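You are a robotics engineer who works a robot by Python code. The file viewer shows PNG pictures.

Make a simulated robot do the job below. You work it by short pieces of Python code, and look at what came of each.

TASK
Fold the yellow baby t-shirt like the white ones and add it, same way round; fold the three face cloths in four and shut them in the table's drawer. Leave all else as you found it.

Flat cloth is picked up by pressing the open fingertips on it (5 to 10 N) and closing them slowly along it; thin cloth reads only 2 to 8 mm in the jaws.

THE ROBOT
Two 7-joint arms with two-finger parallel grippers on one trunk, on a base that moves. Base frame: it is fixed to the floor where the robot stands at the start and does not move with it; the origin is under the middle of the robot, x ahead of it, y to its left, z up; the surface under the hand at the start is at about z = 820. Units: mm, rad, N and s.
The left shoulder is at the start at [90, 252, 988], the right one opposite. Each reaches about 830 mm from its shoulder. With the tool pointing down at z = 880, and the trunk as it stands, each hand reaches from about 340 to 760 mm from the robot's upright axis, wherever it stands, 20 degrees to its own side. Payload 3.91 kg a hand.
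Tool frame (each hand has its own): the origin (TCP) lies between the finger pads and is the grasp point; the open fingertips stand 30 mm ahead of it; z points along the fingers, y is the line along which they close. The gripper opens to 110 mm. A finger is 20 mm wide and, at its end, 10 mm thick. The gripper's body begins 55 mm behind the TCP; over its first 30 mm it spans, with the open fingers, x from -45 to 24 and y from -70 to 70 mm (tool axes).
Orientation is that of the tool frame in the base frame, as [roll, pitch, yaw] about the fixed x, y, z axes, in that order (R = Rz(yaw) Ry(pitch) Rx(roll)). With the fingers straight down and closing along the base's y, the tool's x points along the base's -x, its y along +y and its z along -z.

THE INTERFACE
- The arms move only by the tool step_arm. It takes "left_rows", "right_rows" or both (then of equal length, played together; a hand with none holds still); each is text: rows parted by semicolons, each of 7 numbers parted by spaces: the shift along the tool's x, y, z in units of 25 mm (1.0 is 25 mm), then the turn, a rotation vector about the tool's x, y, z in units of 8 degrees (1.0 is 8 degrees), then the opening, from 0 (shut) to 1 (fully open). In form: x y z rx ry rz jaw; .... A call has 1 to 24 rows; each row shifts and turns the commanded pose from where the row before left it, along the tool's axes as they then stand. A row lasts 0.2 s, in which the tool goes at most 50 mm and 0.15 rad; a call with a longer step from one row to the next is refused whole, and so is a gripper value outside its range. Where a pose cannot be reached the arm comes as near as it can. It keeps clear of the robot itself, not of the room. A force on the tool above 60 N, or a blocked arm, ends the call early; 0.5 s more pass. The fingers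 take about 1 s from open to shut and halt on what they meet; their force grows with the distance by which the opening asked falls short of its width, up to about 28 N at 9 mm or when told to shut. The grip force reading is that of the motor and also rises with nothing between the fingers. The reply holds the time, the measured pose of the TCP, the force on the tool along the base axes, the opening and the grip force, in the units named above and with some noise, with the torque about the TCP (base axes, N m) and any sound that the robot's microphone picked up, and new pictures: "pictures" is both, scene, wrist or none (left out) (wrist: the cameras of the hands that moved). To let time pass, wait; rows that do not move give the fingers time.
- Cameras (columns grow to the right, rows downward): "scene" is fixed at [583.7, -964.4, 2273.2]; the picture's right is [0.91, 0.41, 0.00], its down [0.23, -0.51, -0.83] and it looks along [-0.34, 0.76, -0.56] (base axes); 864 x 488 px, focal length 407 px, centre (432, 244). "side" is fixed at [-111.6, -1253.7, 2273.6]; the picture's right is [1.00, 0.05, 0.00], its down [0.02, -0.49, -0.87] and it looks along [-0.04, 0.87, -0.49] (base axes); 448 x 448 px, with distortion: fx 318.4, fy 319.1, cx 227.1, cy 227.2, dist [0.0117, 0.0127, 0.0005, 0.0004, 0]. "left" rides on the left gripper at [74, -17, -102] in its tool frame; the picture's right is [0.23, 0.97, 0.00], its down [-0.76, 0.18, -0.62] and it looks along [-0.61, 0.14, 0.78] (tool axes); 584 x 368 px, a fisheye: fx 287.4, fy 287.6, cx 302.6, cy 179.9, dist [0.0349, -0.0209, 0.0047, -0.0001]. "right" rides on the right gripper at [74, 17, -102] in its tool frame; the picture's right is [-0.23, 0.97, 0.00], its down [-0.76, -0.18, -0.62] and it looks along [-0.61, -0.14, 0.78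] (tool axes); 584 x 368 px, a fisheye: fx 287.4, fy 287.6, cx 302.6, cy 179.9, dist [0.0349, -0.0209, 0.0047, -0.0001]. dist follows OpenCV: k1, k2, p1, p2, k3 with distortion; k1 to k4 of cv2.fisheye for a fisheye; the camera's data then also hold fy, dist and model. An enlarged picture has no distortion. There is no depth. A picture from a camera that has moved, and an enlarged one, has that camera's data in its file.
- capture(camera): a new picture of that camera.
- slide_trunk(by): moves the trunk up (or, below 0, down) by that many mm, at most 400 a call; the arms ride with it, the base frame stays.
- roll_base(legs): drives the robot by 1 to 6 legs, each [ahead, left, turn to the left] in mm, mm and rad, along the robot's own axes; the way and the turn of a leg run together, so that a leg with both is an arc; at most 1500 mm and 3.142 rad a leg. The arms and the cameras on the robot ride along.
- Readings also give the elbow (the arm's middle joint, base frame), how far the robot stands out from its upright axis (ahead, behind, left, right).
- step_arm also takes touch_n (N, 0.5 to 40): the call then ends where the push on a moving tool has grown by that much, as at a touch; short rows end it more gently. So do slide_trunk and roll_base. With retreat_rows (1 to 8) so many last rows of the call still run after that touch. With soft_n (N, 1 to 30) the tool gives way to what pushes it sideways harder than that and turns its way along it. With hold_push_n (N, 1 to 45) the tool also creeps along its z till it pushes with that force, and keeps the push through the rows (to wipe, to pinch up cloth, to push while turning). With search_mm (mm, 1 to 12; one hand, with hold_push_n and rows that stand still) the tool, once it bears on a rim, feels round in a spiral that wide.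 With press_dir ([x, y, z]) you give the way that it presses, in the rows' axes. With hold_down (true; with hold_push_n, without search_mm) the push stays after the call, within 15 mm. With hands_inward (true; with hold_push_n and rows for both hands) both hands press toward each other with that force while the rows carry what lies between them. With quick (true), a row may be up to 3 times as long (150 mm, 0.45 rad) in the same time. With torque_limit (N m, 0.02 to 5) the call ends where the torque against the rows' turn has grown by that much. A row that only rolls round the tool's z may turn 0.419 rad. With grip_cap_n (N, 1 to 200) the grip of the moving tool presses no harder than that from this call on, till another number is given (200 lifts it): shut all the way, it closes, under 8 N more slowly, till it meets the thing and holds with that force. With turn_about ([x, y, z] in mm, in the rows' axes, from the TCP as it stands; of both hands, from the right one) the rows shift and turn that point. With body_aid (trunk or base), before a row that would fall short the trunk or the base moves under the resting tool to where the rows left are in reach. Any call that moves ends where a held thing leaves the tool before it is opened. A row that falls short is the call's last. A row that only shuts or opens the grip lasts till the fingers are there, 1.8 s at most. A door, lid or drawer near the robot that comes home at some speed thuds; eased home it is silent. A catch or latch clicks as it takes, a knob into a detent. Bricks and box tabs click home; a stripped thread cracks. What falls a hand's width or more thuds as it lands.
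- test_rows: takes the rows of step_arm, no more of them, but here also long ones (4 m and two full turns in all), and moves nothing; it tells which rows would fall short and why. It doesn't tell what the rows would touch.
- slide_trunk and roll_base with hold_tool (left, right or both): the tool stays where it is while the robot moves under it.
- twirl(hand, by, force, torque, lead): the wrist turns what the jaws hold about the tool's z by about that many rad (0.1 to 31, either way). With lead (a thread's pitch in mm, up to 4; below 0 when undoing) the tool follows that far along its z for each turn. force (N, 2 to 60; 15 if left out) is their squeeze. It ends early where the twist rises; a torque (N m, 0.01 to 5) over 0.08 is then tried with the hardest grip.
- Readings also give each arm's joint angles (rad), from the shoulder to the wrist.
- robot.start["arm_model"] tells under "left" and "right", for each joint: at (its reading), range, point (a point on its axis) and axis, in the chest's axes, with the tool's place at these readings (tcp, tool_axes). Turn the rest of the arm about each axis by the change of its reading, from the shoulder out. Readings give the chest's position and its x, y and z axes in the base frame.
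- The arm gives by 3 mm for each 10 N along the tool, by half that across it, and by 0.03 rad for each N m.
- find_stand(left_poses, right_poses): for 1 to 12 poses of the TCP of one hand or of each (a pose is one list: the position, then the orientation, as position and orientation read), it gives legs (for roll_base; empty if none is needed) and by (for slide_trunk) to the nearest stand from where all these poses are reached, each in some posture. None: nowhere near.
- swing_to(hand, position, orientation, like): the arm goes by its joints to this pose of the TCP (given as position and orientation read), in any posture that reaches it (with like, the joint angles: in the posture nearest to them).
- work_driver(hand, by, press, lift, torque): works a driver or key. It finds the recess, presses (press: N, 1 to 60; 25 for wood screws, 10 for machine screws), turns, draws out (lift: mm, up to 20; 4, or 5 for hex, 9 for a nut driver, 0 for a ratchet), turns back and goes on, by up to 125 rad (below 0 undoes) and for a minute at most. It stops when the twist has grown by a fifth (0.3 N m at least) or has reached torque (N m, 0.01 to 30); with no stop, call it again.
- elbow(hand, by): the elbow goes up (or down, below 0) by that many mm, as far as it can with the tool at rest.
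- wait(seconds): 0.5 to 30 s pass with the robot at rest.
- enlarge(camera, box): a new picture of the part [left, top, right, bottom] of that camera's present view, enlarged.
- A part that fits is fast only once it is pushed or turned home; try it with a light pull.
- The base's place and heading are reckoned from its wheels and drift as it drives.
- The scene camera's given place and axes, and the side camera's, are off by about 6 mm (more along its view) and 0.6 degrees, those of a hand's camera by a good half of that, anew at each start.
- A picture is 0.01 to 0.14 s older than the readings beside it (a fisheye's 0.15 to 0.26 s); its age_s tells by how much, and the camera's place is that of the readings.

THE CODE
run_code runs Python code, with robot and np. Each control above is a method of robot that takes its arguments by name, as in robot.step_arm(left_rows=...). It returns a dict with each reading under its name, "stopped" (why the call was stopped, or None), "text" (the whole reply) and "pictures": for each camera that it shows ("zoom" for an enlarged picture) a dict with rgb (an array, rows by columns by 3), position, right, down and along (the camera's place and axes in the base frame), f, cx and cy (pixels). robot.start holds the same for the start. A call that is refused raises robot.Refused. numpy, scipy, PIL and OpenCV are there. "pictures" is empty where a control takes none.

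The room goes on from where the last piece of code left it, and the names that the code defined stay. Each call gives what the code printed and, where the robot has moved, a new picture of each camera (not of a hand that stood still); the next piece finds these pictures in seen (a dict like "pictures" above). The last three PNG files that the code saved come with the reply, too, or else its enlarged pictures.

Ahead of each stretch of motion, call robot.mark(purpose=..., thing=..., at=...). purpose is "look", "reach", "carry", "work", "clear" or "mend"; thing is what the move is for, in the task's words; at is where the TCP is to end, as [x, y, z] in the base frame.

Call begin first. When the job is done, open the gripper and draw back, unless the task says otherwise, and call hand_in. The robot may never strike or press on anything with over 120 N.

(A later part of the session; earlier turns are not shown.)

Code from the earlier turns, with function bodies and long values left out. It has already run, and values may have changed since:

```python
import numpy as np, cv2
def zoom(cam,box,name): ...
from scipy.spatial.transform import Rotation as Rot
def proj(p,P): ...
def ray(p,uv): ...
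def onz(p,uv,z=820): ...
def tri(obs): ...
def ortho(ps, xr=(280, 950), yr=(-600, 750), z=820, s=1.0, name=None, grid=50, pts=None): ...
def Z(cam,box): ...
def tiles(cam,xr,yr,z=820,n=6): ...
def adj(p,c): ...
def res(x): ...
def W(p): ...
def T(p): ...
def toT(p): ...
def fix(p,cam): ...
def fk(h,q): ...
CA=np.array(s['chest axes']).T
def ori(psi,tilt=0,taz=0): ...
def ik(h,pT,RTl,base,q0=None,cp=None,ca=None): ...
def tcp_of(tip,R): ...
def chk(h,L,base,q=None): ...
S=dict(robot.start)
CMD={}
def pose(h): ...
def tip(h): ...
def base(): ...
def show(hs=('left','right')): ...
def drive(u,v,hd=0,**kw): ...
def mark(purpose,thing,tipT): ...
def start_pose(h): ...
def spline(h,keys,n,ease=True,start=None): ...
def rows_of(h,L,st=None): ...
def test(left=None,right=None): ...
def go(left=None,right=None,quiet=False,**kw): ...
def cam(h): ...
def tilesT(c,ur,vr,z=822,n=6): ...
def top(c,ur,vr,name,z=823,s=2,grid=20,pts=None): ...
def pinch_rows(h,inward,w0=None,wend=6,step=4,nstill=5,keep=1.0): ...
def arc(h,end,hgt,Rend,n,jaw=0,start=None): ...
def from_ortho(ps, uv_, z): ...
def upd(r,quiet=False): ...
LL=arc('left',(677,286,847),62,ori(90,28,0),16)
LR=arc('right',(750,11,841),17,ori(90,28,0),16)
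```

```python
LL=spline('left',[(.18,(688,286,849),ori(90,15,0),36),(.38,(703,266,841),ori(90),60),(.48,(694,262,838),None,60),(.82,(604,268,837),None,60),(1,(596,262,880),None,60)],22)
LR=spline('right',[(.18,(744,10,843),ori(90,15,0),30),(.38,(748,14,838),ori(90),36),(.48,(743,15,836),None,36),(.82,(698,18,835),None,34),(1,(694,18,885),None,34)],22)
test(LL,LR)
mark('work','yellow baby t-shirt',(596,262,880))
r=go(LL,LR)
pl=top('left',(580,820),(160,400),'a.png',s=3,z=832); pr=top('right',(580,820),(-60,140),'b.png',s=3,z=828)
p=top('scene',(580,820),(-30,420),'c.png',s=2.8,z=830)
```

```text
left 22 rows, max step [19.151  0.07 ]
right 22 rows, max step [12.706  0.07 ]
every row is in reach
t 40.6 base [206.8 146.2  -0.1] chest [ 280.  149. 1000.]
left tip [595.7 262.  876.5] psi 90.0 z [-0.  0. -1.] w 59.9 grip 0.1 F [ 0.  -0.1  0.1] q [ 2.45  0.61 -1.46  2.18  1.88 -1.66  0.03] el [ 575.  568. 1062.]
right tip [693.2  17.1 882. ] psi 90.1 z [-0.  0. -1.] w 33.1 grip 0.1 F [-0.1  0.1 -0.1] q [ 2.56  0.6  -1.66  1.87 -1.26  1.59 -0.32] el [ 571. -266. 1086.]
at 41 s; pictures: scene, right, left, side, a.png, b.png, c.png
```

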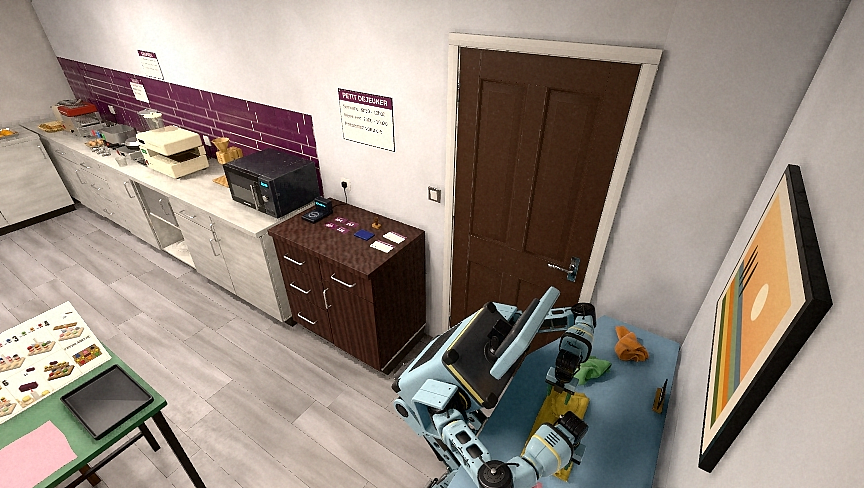

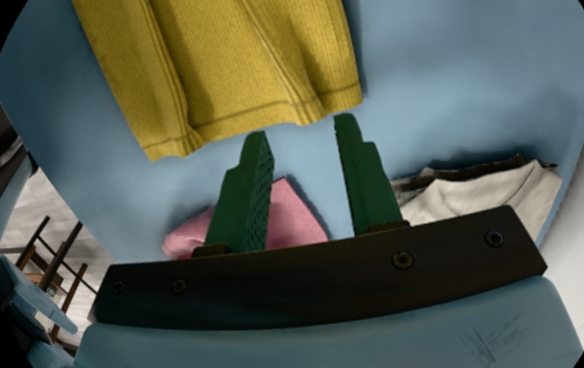

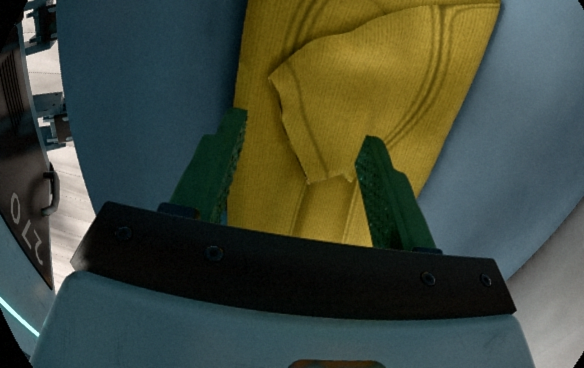

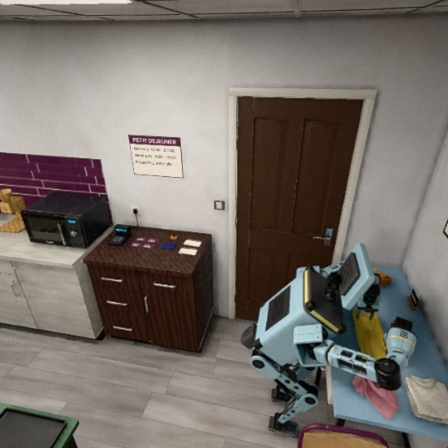

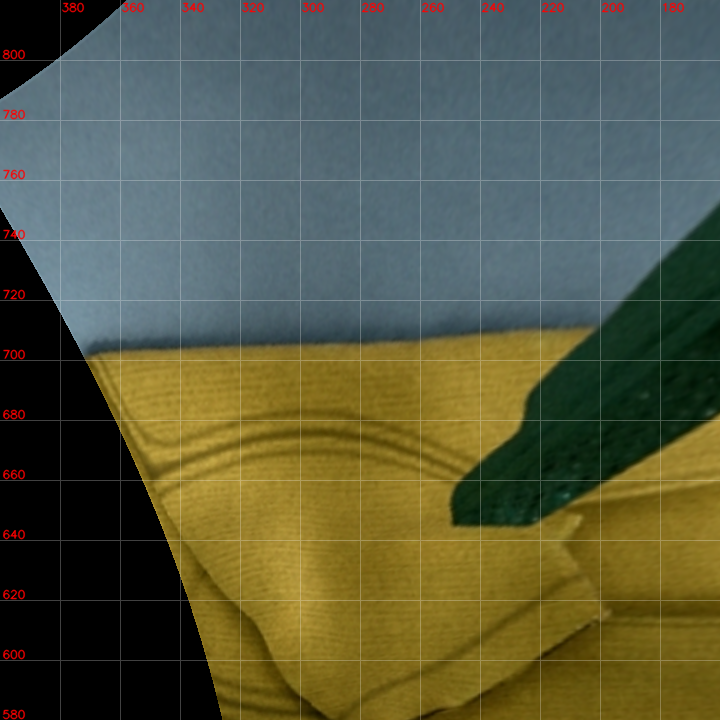

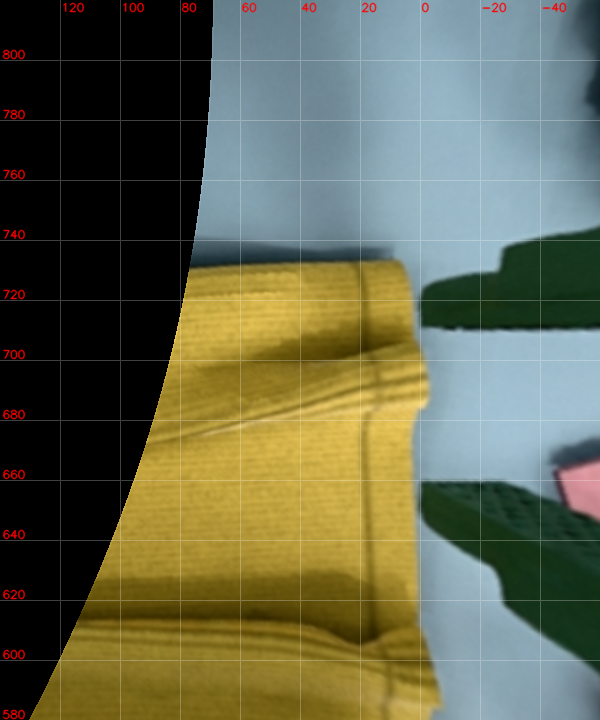

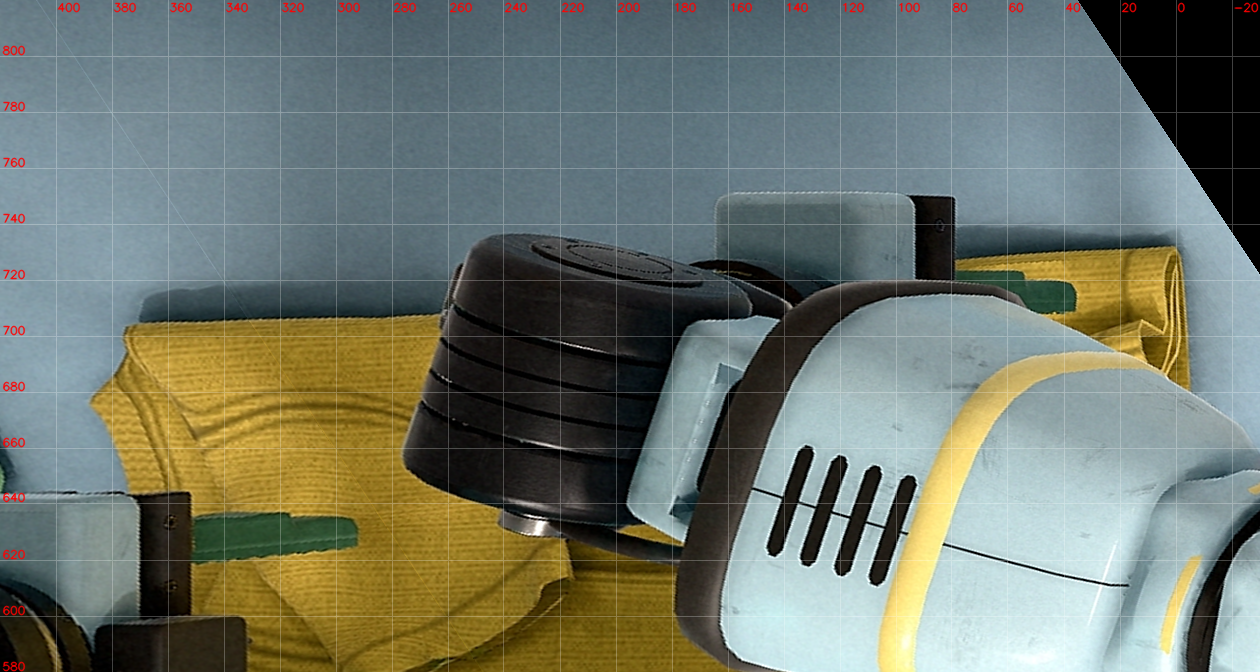

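```python
def start_pose(h):
    p,R=pose(h); Fz=-(T(S[h+'_force'])@R[:,2])
    if Fz>2: p=p+R[:,2]*0.45*Fz
    if h in CMD:
        pc,Rc=CMD[h]
        if Rot.from_matrix(Rc.T@R).magnitude()<.006: R=Rc
        if np.linalg.norm(pc-p)<1.0: p=pc
    return p,R
UR=(500,780);VR=(-30,420)
pl=top('left',UR,VR,'a.png',s=2.6,z=832); pr=top('right',UR,VR,'b.png',s=2.6,z=830)
p=top('side',UR,VR,'c.png',s=2.6,z=830)
```

```text
at 41 s; pictures: a.png, b.png, c.png
```

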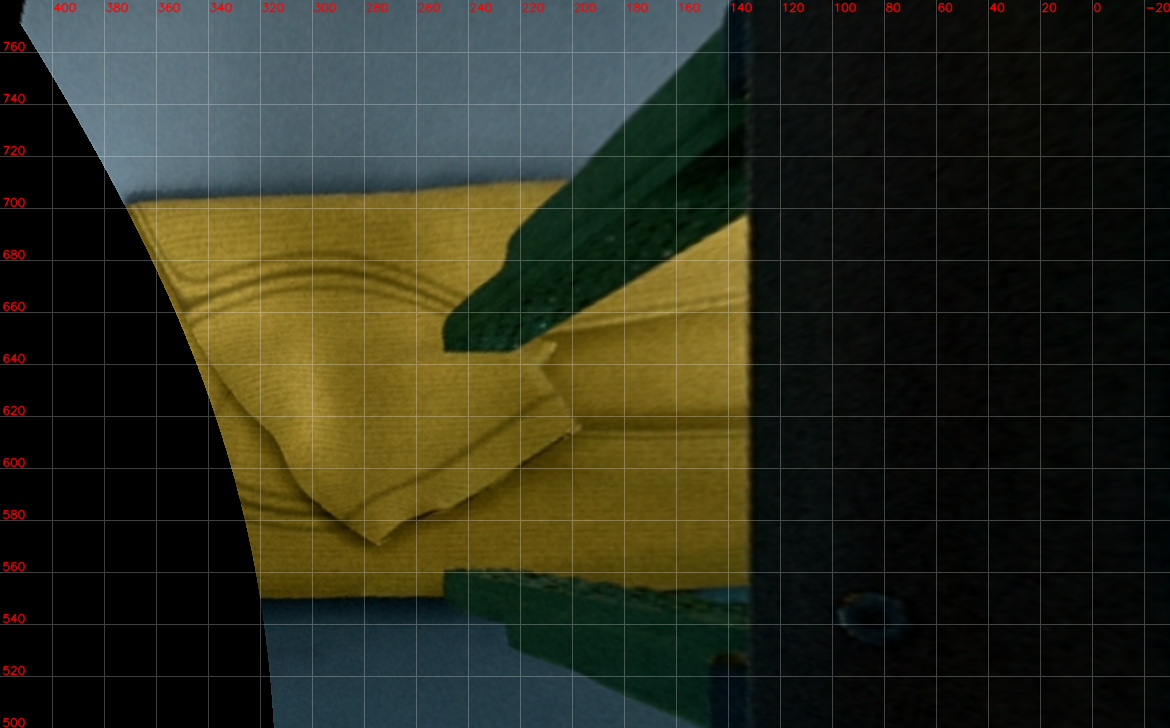

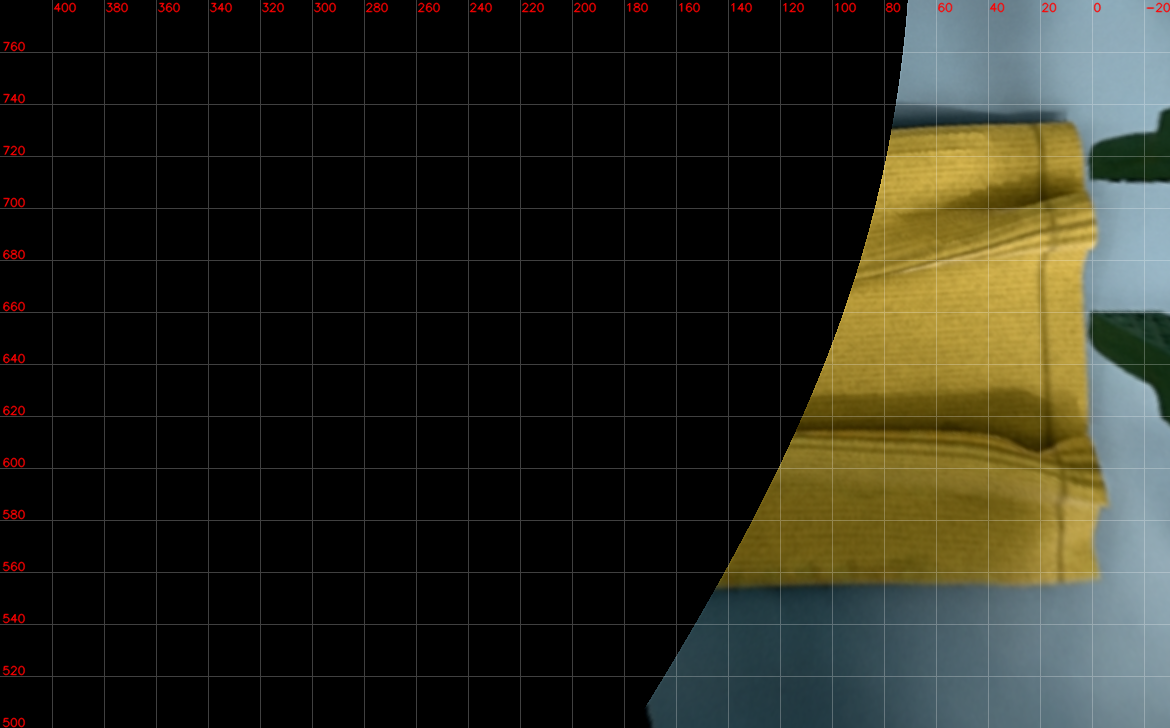

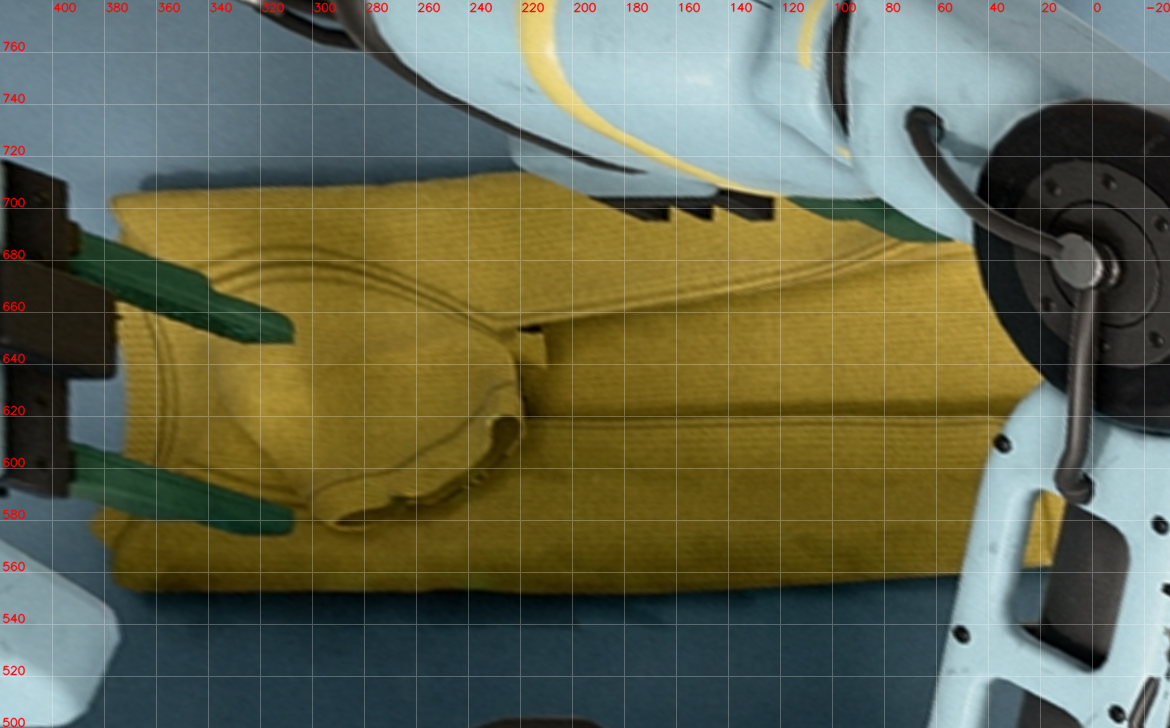

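```python
def links(h,q,b):
    cp=np.array([71.8,0,999.5]); Rb=Rot.from_euler('z',b[2] if len(b)>2 else 0,degrees=True).as_matrix()
    p,R,pts=fk(h,q); f=lambda x: Rb@(CA@x+cp)+[b[0],b[1],0]
    sh,el,wr=f(pts[1]),f(pts[3]),f(pts[5]); tc=f(p); Rw=Rb@CA@R
    sp=[]
    for t in np.linspace(0,1,7): sp.append((sh+(el-sh)*t,55))
    for t in np.linspace(0,1,8): sp.append((el+(wr-el)*t,62))
    for d in (-150,-120,-90): sp.append((tc+Rw@[0,0,d],45))
    for y in(-45,0,45): sp.append((tc+Rw@[-10,y,-75],36))
    sp.append((tc+Rw@[78,0,-112],28))
    return sp
def clear(ql,qr,b):
    return min(np.linalg.norm(a-c)-r-s_ for a,r in links('left',ql,b) for c,s_ in links('right',qr,b))
def R2(psi,tu,tv):
    return Rot.from_rotvec([np.radians(tv),0,0]).as_matrix()@ori(psi,tu,0)
for b in [(207,146),(170,200)]:
  for far in('left','right'):
    near='right' if far=='left' else 'left'; q={h:np.array(S[h+'_joint angles']) for h in('left','right')}
    print(b,'far hand',far)
    for v,z,tv in[(25,824,0),(190,950,-10),(337,850,-25),(400,850,0)]:
        e={}
        for h,u,R in((far,715,R2(0,-6,tv)),(near,575,R2(180,12,tv))):
            q0=q[h].copy()
            if v==25:
                psi=0 if h==far else 180
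                q0[6]+=np.radians(psi-90)*(1 if h=='left' else -1)
            q[h],e[h],el=ik(h,tcp_of((u,v,z),R),R,b,q0)
        print(v,'err',np.round([e['left'],e['right']],1),'clear %.0f'%clear(q['left'],q['right'],b),np.round(q['left'],2),np.round(q['right'],2))
```

```text
(207, 146) far hand left
25 err [0. 0.] clear 67 [ 2.33 -0.18 -1.57  1.07  1.79 -1.64 -1.88] [ 2.53  0.63 -1.67  2.45 -1.54  1.48 -1.33]
190 err [0. 0.] clear 64 [ 2.45  0.37 -1.37  1.51  1.95 -1.74 -1.91] [ 2.75  0.   -1.49  1.81 -1.19  1.74 -1.35]
337 err [ 0.  66.8] clear 73 [ 2.17  0.91 -1.34  1.79  1.95 -1.5  -2.26] [ 2.48 -0.38 -1.57  1.43 -1.44  1.86 -1.41]
400 err [ 0.  41.6] clear 54 [ 2.31  0.85 -1.47  1.78  1.76 -1.79 -2.18] [ 2.52 -0.38 -1.57  1.43 -1.47  1.47 -1.33]
(207, 146) far hand right
25 err [0. 0.] clear 60 [ 2.45 -0.14 -1.59  1.81  1.6  -1.54  1.95] [ 2.44  0.52 -1.71  1.71 -1.28  1.56  1.17]
190 err [0. 0.] clear 53 [ 2.54  0.47 -1.27  2.22  1.84 -1.62  1.83] [ 2.62 -0.1  -1.63  1.06 -1.13  1.88  1.19]
337 err [15.8 89.4] clear 41 [ 2.04  1.25 -1.13  2.49  1.72 -1.32  1.3 ] [ 2.37 -0.38 -1.57  0.91 -1.45  1.91  1.31]
400 err [12.6 65.3] clear 45 [ 2.07  1.11 -1.07  2.49  1.65 -1.81  1.36] [ 2.39 -0.38 -1.57  0.88 -1.31  1.54  1.27]
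(170, 200) far hand left
25 err [19.7  0. ] clear 50 [ 2.32 -0.38 -1.57  0.69  1.76 -1.64 -2.06] [ 2.52  0.84 -1.71  2.41 -1.57  1.48 -1.58]
190 err [0. 0.] clear 56 [ 2.45  0.16 -1.39  1.22  1.91 -1.75 -2.01] [ 2.75  0.18 -1.54  1.88 -1.21  1.72 -1.47]
337 err [ 0.  17.4] clear 43 [ 2.17  0.71 -1.34  1.62  1.9  -1.5  -2.23] [ 2.42 -0.38 -1.57  1.35 -1.52  1.96 -1.49]
400 err [0. 0.] clear 35 [ 2.32  0.65 -1.49  1.6   1.75 -1.78 -2.17] [ 2.36 -0.36 -1.47  1.38 -1.64  1.68 -1.41]
(170, 200) far hand right
25 err [0. 0.] clear 38 [ 2.45 -0.28 -1.61  1.5   1.6  -1.52  1.78] [ 2.43  0.6  -1.73  1.6  -1.3   1.59  0.98]
190 err [0. 0.] clear 36 [ 2.55  0.32 -1.34  2.02  1.78 -1.59  1.77] [ 2.61  0.   -1.66  1.05 -1.17  1.9   1.07]
337 err [ 0.  60.9] clear 38 [ 2.25  1.04 -1.39  2.44  1.61 -1.23  1.47] [ 2.35 -0.38 -1.57  0.77 -1.54  1.97  1.15]
400 err [ 0.  39.2] clear 55 [ 2.41  0.94 -1.48  2.41  1.62 -1.63  1.47] [ 2.38 -0.38 -1.57  0.72 -1.33  1.62  1.12]
at 41 s; pictures: none, as the robot has not moved
```

```python
for b in [(207,210,0),(207,225,0),(190,220,0),(207,240,0),(200,200,3)]:
    far='left';near='right'; q={h:np.array(S[h+'_joint angles']) for h in('left','right')}
    print(b)
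    for v,z,tv in[(25,824,0),(190,950,-6),(337,850,-15),(400,850,0)]:
        e={}
        for h,u,R in((far,715,R2(0,0,tv)),(near,575,R2(180,6,tv))):
            q0=q[h].copy()
            if v==25:
                psi=0 if h==far else 180
                q0[6]+=np.radians(psi-90)*(1 if h=='left' else -1)
            q[h],e[h],el=ik(h,tcp_of((u,v,z),R),R,b,q0)
        print(v,'err',np.round([e['left'],e['right']],1),'clear %.0f'%clear(q['left'],q['right'],b),np.round(q['left'],2),np.round(q['right'],2))
```

```text
(207, 210, 0)
25 err [2.7 0. ] clear 26 [ 2.34 -0.38 -1.57  0.87  1.7  -1.61 -1.89] [ 2.54  0.89 -1.7   2.46 -1.44  1.49 -1.58]
190 err [0. 0.] clear 30 [ 2.48  0.18 -1.39  1.44  1.84 -1.73 -1.82] [ 2.76  0.25 -1.52  1.97 -1.09  1.65 -1.42]
337 err [0. 0.] clear 19 [ 2.25  0.71 -1.4   1.86  1.76 -1.52 -1.98] [ 2.64 -0.32 -1.7   1.49 -1.19  1.63 -1.42]
400 err [0. 0.] clear 17 [ 2.33  0.73 -1.48  1.85  1.71 -1.71 -2.01] [ 2.6  -0.33 -1.64  1.46 -1.28  1.44 -1.38]
(207, 225, 0)
25 err [14.4  0. ] clear 27 [ 2.34 -0.38 -1.57  0.89  1.7  -1.58 -1.87] [ 2.54  0.95 -1.7   2.47 -1.45  1.5  -1.63]
190 err [0. 0.] clear 30 [ 2.49  0.13 -1.39  1.4   1.84 -1.72 -1.81] [ 2.77  0.3  -1.52  2.01 -1.08  1.65 -1.44]
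337 err [0. 0.] clear 21 [ 2.25  0.67 -1.4   1.85  1.76 -1.51 -1.95] [ 2.65 -0.27 -1.7   1.56 -1.19  1.62 -1.4 ]
400 err [0. 0.] clear 19 [ 2.33  0.7  -1.48  1.84  1.71 -1.7  -1.98] [ 2.61 -0.28 -1.65  1.52 -1.28  1.43 -1.37]
(190, 220, 0)
25 err [16.4  0. ] clear 23 [ 2.34 -0.38 -1.57  0.84  1.69 -1.59 -1.92] [ 2.53  0.92 -1.71  2.41 -1.45  1.5  -1.66]
190 err [0. 0.] clear 28 [ 2.48  0.13 -1.4   1.34  1.83 -1.73 -1.87] [ 2.75  0.28 -1.54  1.95 -1.11  1.66 -1.48]
337 err [0. 0.] clear 16 [ 2.25  0.66 -1.41  1.78  1.76 -1.51 -2.01] [ 2.63 -0.28 -1.71  1.49 -1.21  1.64 -1.45]
400 err [0. 0.] clear 15 [ 2.33  0.68 -1.49  1.78  1.7  -1.71 -2.03] [ 2.59 -0.29 -1.65  1.46 -1.29  1.45 -1.42]
(207, 240, 0)
25 err [26.1  0. ] clear 28 [ 2.34 -0.38 -1.57  0.91  1.7  -1.56 -1.85] [ 2.54  1.   -1.7   2.48 -1.45  1.51 -1.68]
190 err [0. 0.] clear 30 [ 2.49  0.09 -1.4   1.36  1.84 -1.71 -1.81] [ 2.78  0.34 -1.53  2.04 -1.08  1.65 -1.45]
337 err [0. 0.] clear 24 [ 2.26  0.64 -1.41  1.83  1.75 -1.5  -1.93] [ 2.65 -0.23 -1.7   1.62 -1.19  1.61 -1.39]
400 err [0. 0.] clear 22 [ 2.34  0.66 -1.49  1.83  1.71 -1.7  -1.95] [ 2.61 -0.24 -1.65  1.59 -1.28  1.42 -1.35]
(200, 200, 3)
25 err [14.8  0. ] clear 24 [ 2.34 -0.38 -1.57  0.9   1.7  -1.58 -1.91] [ 2.54  0.92 -1.7   2.48 -1.44  1.5  -1.55]
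190 err [0. 0.] clear 27 [ 2.49  0.12 -1.4   1.37  1.84 -1.73 -1.89] [ 2.76  0.28 -1.53  1.97 -1.09  1.66 -1.4 ]
337 err [0. 0.] clear 13 [ 2.25  0.65 -1.41  1.78  1.77 -1.52 -2.05] [ 2.63 -0.29 -1.7   1.48 -1.19  1.64 -1.4 ]
400 err [0. 0.] clear 11 [ 2.33  0.66 -1.49  1.77  1.7  -1.7  -2.07] [ 2.59 -0.3  -1.65  1.45 -1.28  1.45 -1.37]
at 41 s; pictures: none, as the robot has not moved
```

```python
def simclear(LL,LR,b=None,every=2):
    b=base() if b is None else b; q={h:np.array(S[h+'_joint angles']) for h in('left','right')}; out=[]
    n=len(LL if LL is not None else LR)
    for i in list(range(0,n,every))+[n-1]:
        e=[0,0]
        for k,(h,L) in enumerate((('left',LL),('right',LR))):
            if L is not None: q[h],e[k],el=ik(h,tcp_of(L[i][0],L[i][1]),L[i][1],b,q[h])
        out.append((i,round(e[0]),round(e[1]),round(clear(q['left'],q['right'],b))))
    print(out); print(np.round(q['left'],2),np.round(q['right'],2))
RLh=ori(0,4,180); RRh=ori(180,10,0)
LL=spline('left',[(.5,(690,175,890),ori(40),40),(1,(714,26,858),RLh,36)],16)
LR=spline('right',[(.6,(600,20,882),ori(150,6,0),36),(1,(576,23,858),RRh,36)],16)
simclear(LL,LR); test(LL,LR)
```

```text
[(0, 0, 0, 93), (2, 0, 0, 72), (4, 0, 0, 72), (6, 0, 0, 53), (8, 0, 0, 37), (10, 0, 0, 40), (12, 0, 0, 52), (14, 0, 0, 57), (15, 0, 0, 56)]
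[ 2.34 -0.18 -1.46  1.09  1.72 -1.73 -1.85] [ 2.51  0.65 -1.53  2.4  -1.41  1.58 -1.39]
left 16 rows, max step [22.009  0.136]
right 16 rows, max step [12.25   0.137]
every row is in reach
at 41 s; pictures: scene, side
```

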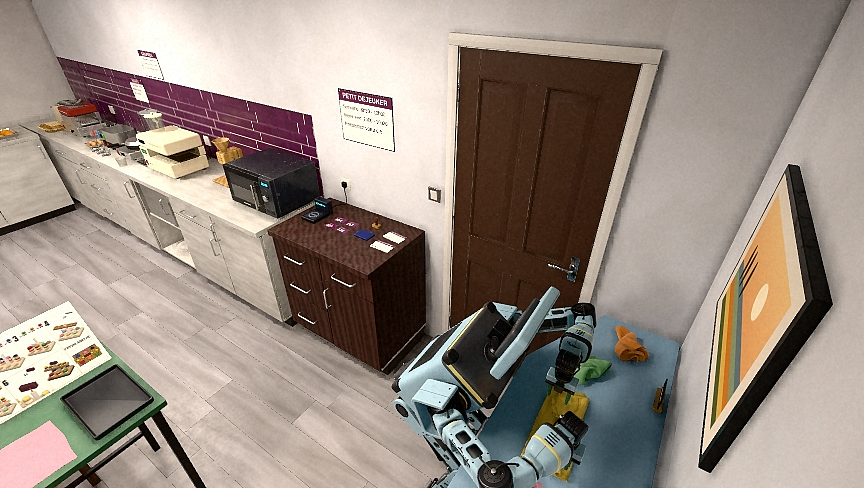

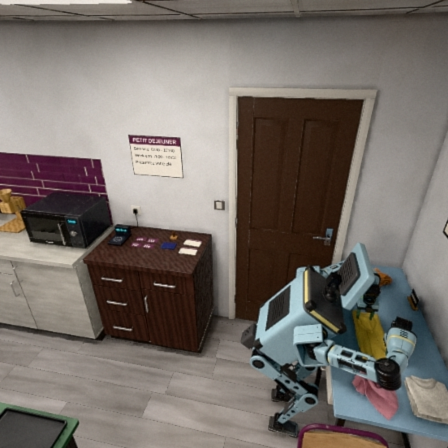

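```python
mark('reach','yellow baby t-shirt',(714,26,824))
r=go(LL,LR)
pl=top('left',(600,780),(-50,130),'a.png',s=4,z=828); pr=top('right',(520,700),(-50,130),'b.png',s=4,z=828)
p=top('scene',(500,780),(-30,420),'c.png',s=2.6,z=830)
```

```text
t 44.3 base [206.8 146.2  -0.1] chest [ 279.  149. 1001.]
left tip [714.7  26.2 856.5] psi 0.1 z [-0.07  0.   -1.  ] w 36.9 grip 0.1 F [ 0.3 -0.4 -0.3] q [ 2.33 -0.2  -1.46  1.07  1.71 -1.73 -1.86] el [ 613.  307. 1033.]
right tip [576.4  23.7 858.4] psi -179.9 z [ 0.17  0.   -0.99] w 36.1 grip 0.1 F [-0.6 -0.2 -0.1] q [ 2.52  0.67 -1.54  2.41 -1.41  1.57 -1.4 ] el [ 563. -285. 1076.]
at 44 s; pictures: scene, right, left, side, a.png, b.png, c.png
```

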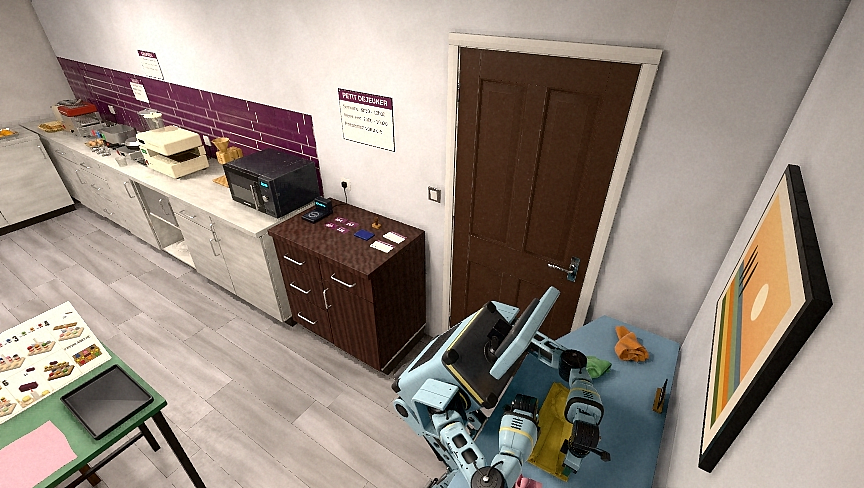

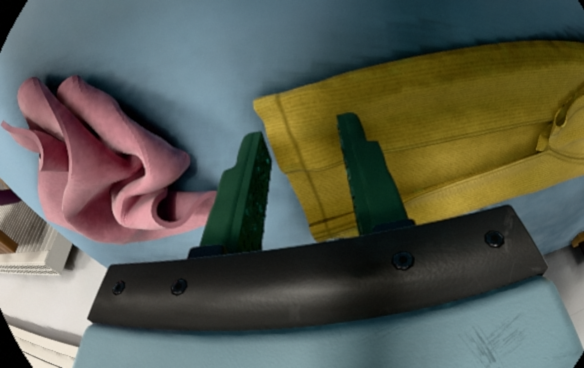

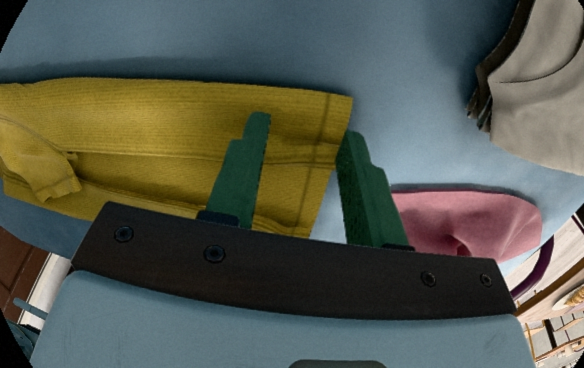

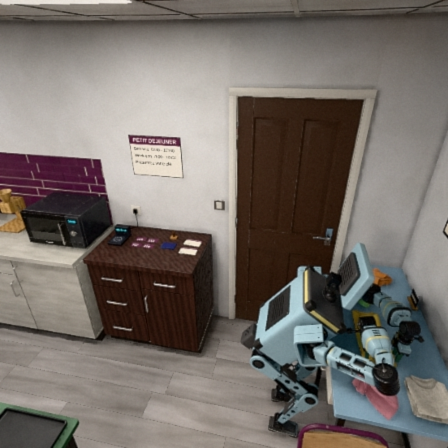

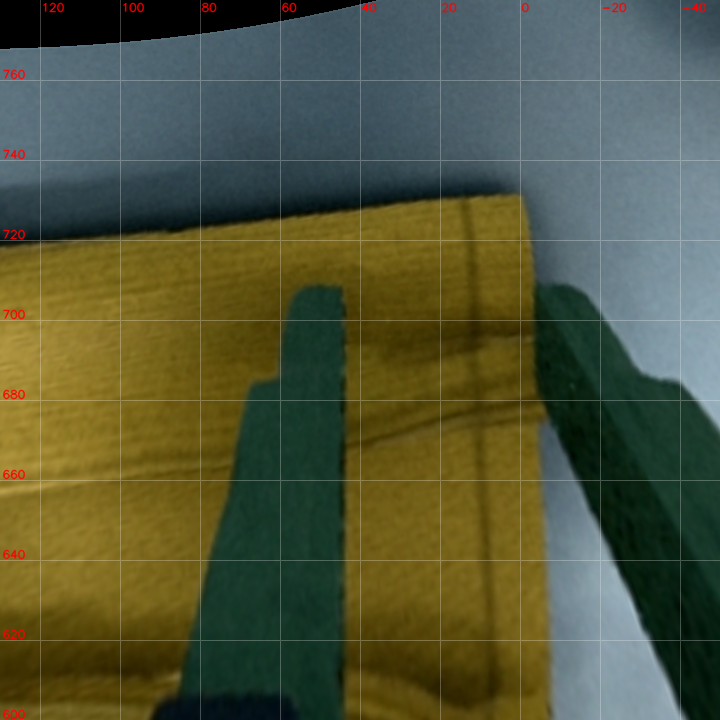

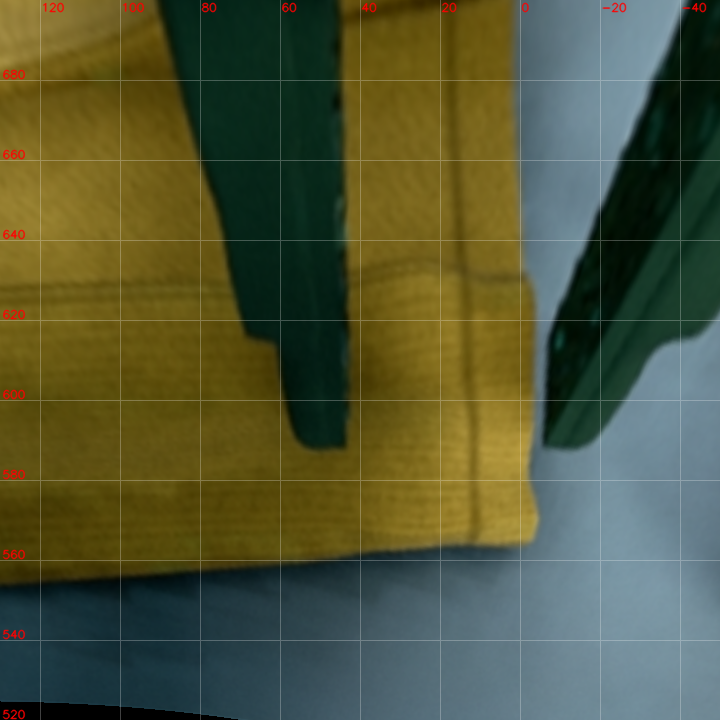

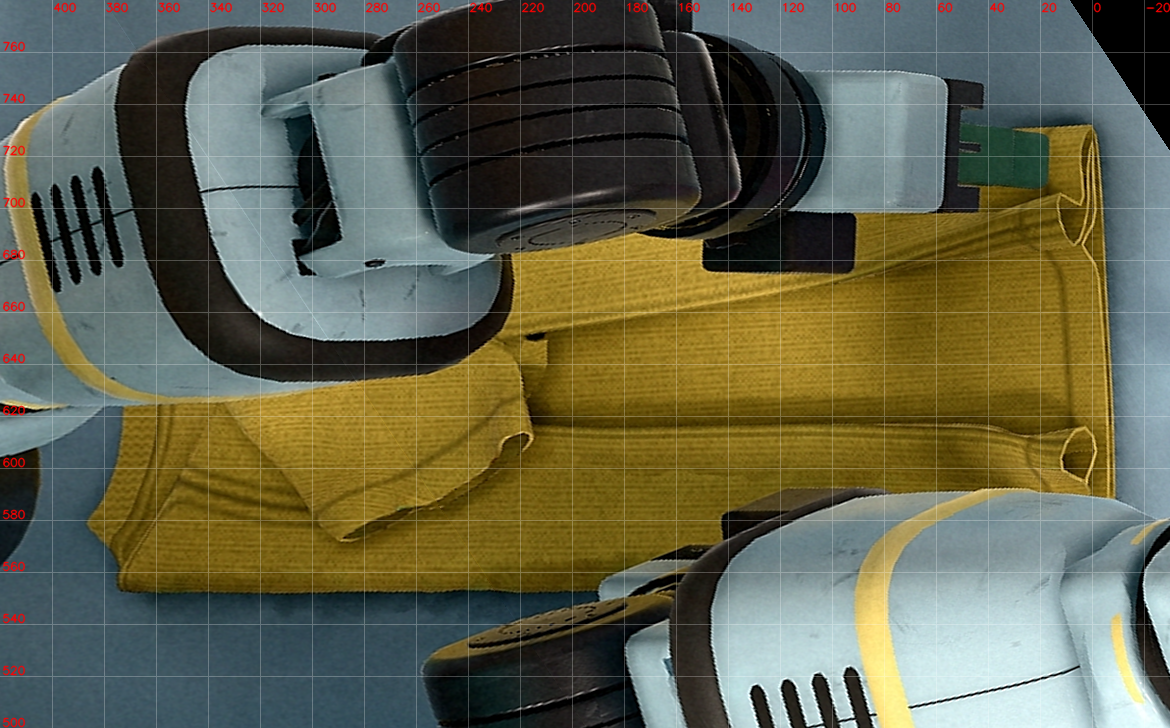

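```python
LL=spline('left',[(1,(711,23,831),RLh,36)],4)
LR=spline('right',[(1,(583,23,833),RRh,36)],4)
r=go(LL,LR,quiet=True)
r=go(pinch_rows('left',(0,1,0),wend=9,step=27/7,nstill=3),pinch_rows('right',(0,1,0),wend=9,step=27/7,nstill=3),hold_push_n=8)
pl=zoom('left',[200,60,420,240],'a.png'); pr=zoom('right',[200,60,420,240],'b.png')
p=zoom('scene',[540,440,600,488],'c.png')
```

```text
t 48.8 base [206.8 146.2  -0.1] chest [ 278.  149. 1001.]
left tip [709.4  36.  825. ] psi -0.2 z [-0.07 -0.   -1.  ] w 4.2 grip 27.9 F [-0.1 -0.1  7.7] q [ 2.27 -0.15 -1.48  1.17  1.66 -1.69 -1.82] el [ 620.  324. 1012.]
right tip [584.5  36.5 827.5] psi 179.8 z [ 0.17  0.   -0.98] w 3.6 grip 27.8 F [ 0.3 -1.2  7.5] q [ 2.44  0.62 -1.59  2.39 -1.52  1.54 -1.37] el [ 577. -271. 1056.]
a.png 2.39 times; it has an f, cx and cy of its own (584, 584, 3)
b.png 2.39 times; it has an f, cx and cy of its own (584, 584, 3)
c.png 10.17 times; it has an f, cx and cy of its own (488, 864, 3)
at 49 s; pictures: scene, right, left, side, a.png, b.png, c.png
```

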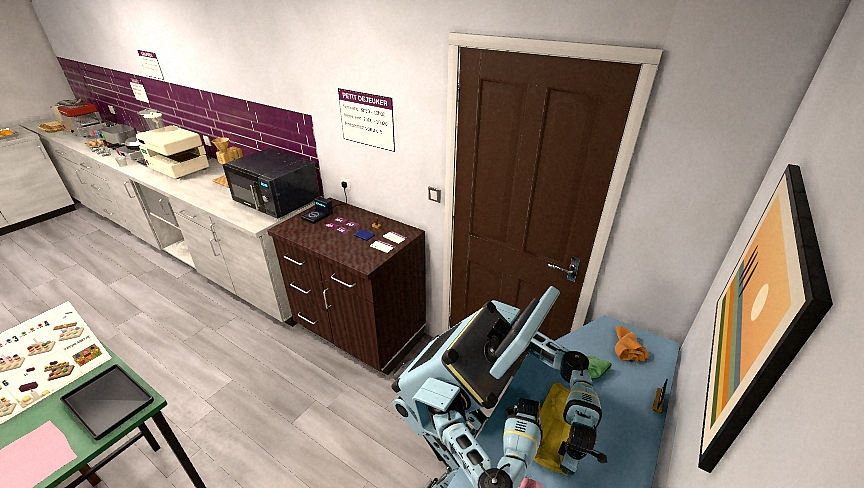

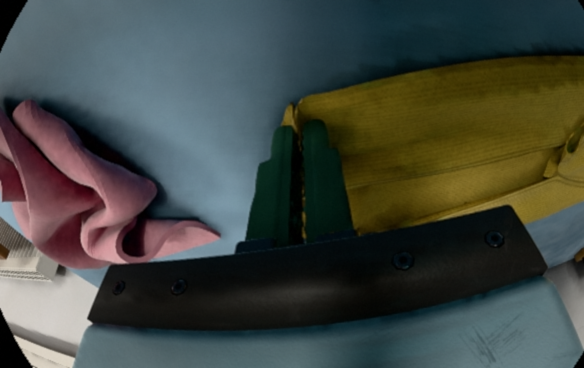

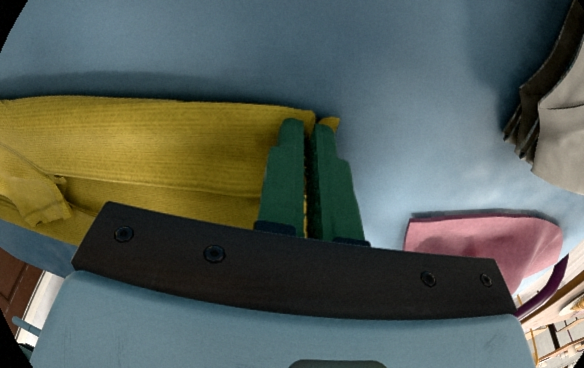

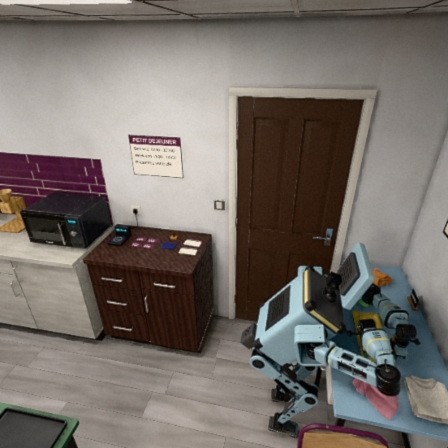

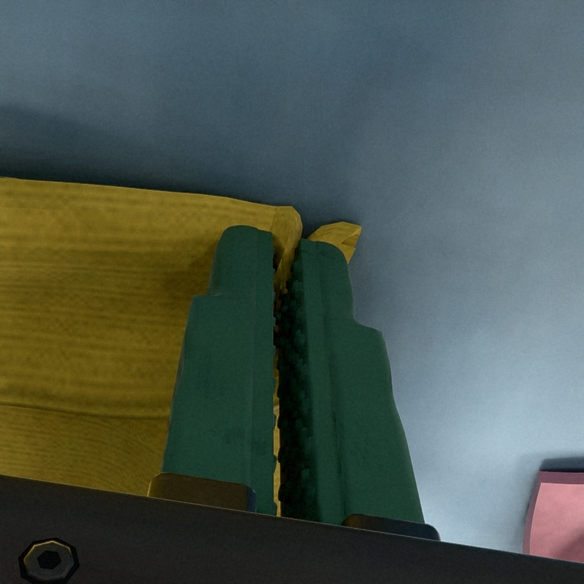

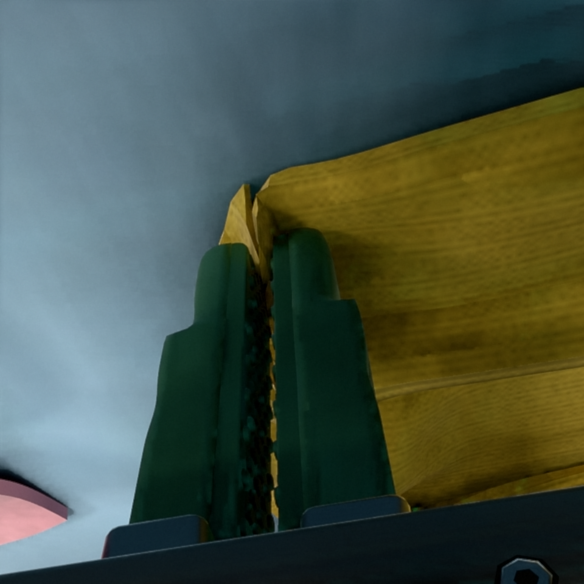

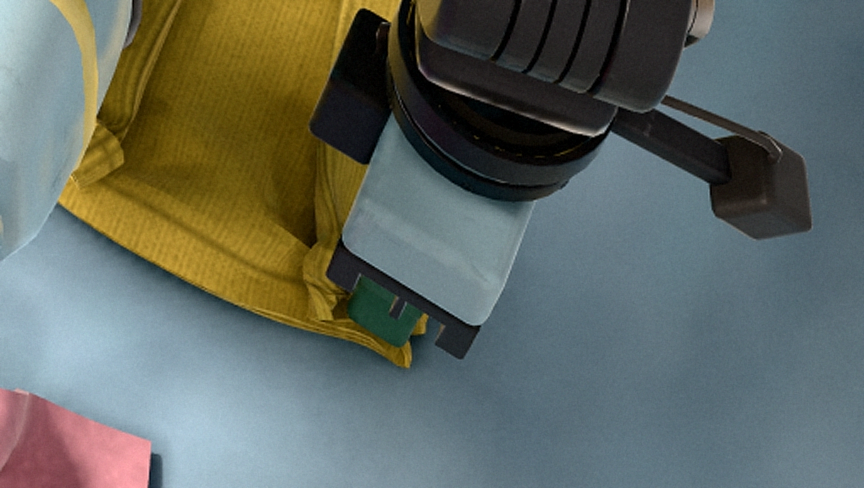

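```python
p=top('scene',(540,760),(-30,120),'a.png',s=4.5,z=828,grid=10)
p=zoom('side',[362,340,402,380],'b.png')
pl=zoom('left',[270,95,360,160],'c.png')
```

```text
b.png 11.30 times; it has an f, cx and cy of its own (448, 448, 3)
c.png 6.26 times; it has an f, cx and cy of its own (584, 584, 3)
at 49 s; pictures: a.png, b.png, c.png
```

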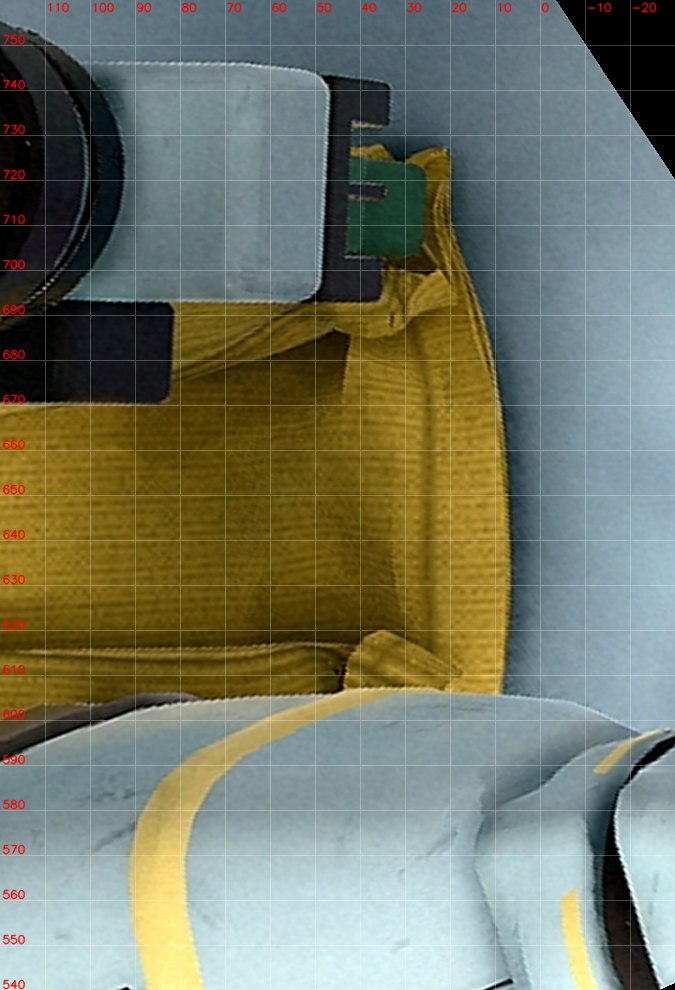

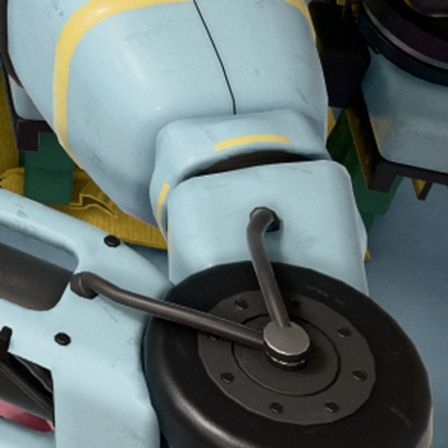

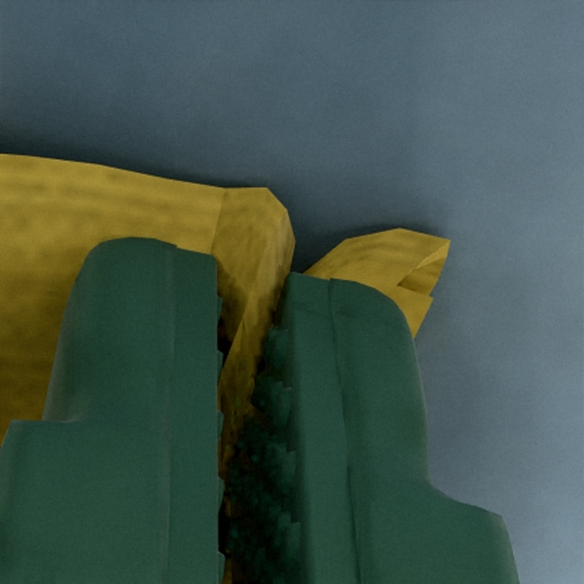

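```python
LL=spline('left',[(.45,(706,72,888),None,0),(1,(701,150,935),None,0)],10)
LR=spline('right',[(.45,(581,72,890),None,0),(1,(576,150,937),None,0)],10)
mark('work','yellow baby t-shirt',(690,338,848))
r=go(LL,LR)
p=zoom('scene',[520,390,620,480],'a.png')
p=zoom('side',[340,300,420,380],'b.png')
```

```text
t 51.6 base [206.8 146.2  -0.1] chest [ 280.  148. 1000.]
left tip [701.2 150.4 934.3] psi -0.2 z [-0.07  0.   -1.  ] w 4.2 grip 28.0 F [-0.4 -0.4 -0.2] q [ 2.5   0.18 -1.46  1.46  1.91 -1.78 -1.82] el [ 613.  433. 1087.]
right tip [575.6 150.4 937.1] psi 179.9 z [ 0.17  0.   -0.99] w 3.6 grip 27.8 F [-0.8 -0.1 -0.2] q [ 2.64  0.24 -1.42  2.04 -1.24  1.64 -1.31] el [ 594. -153. 1132.]
a.png 5.42 times; it has an f, cx and cy of its own (488, 864, 3)
b.png 5.64 times; it has an f, cx and cy of its own (448, 448, 3)
at 52 s; pictures: scene, right, left, side, a.png, b.png
```

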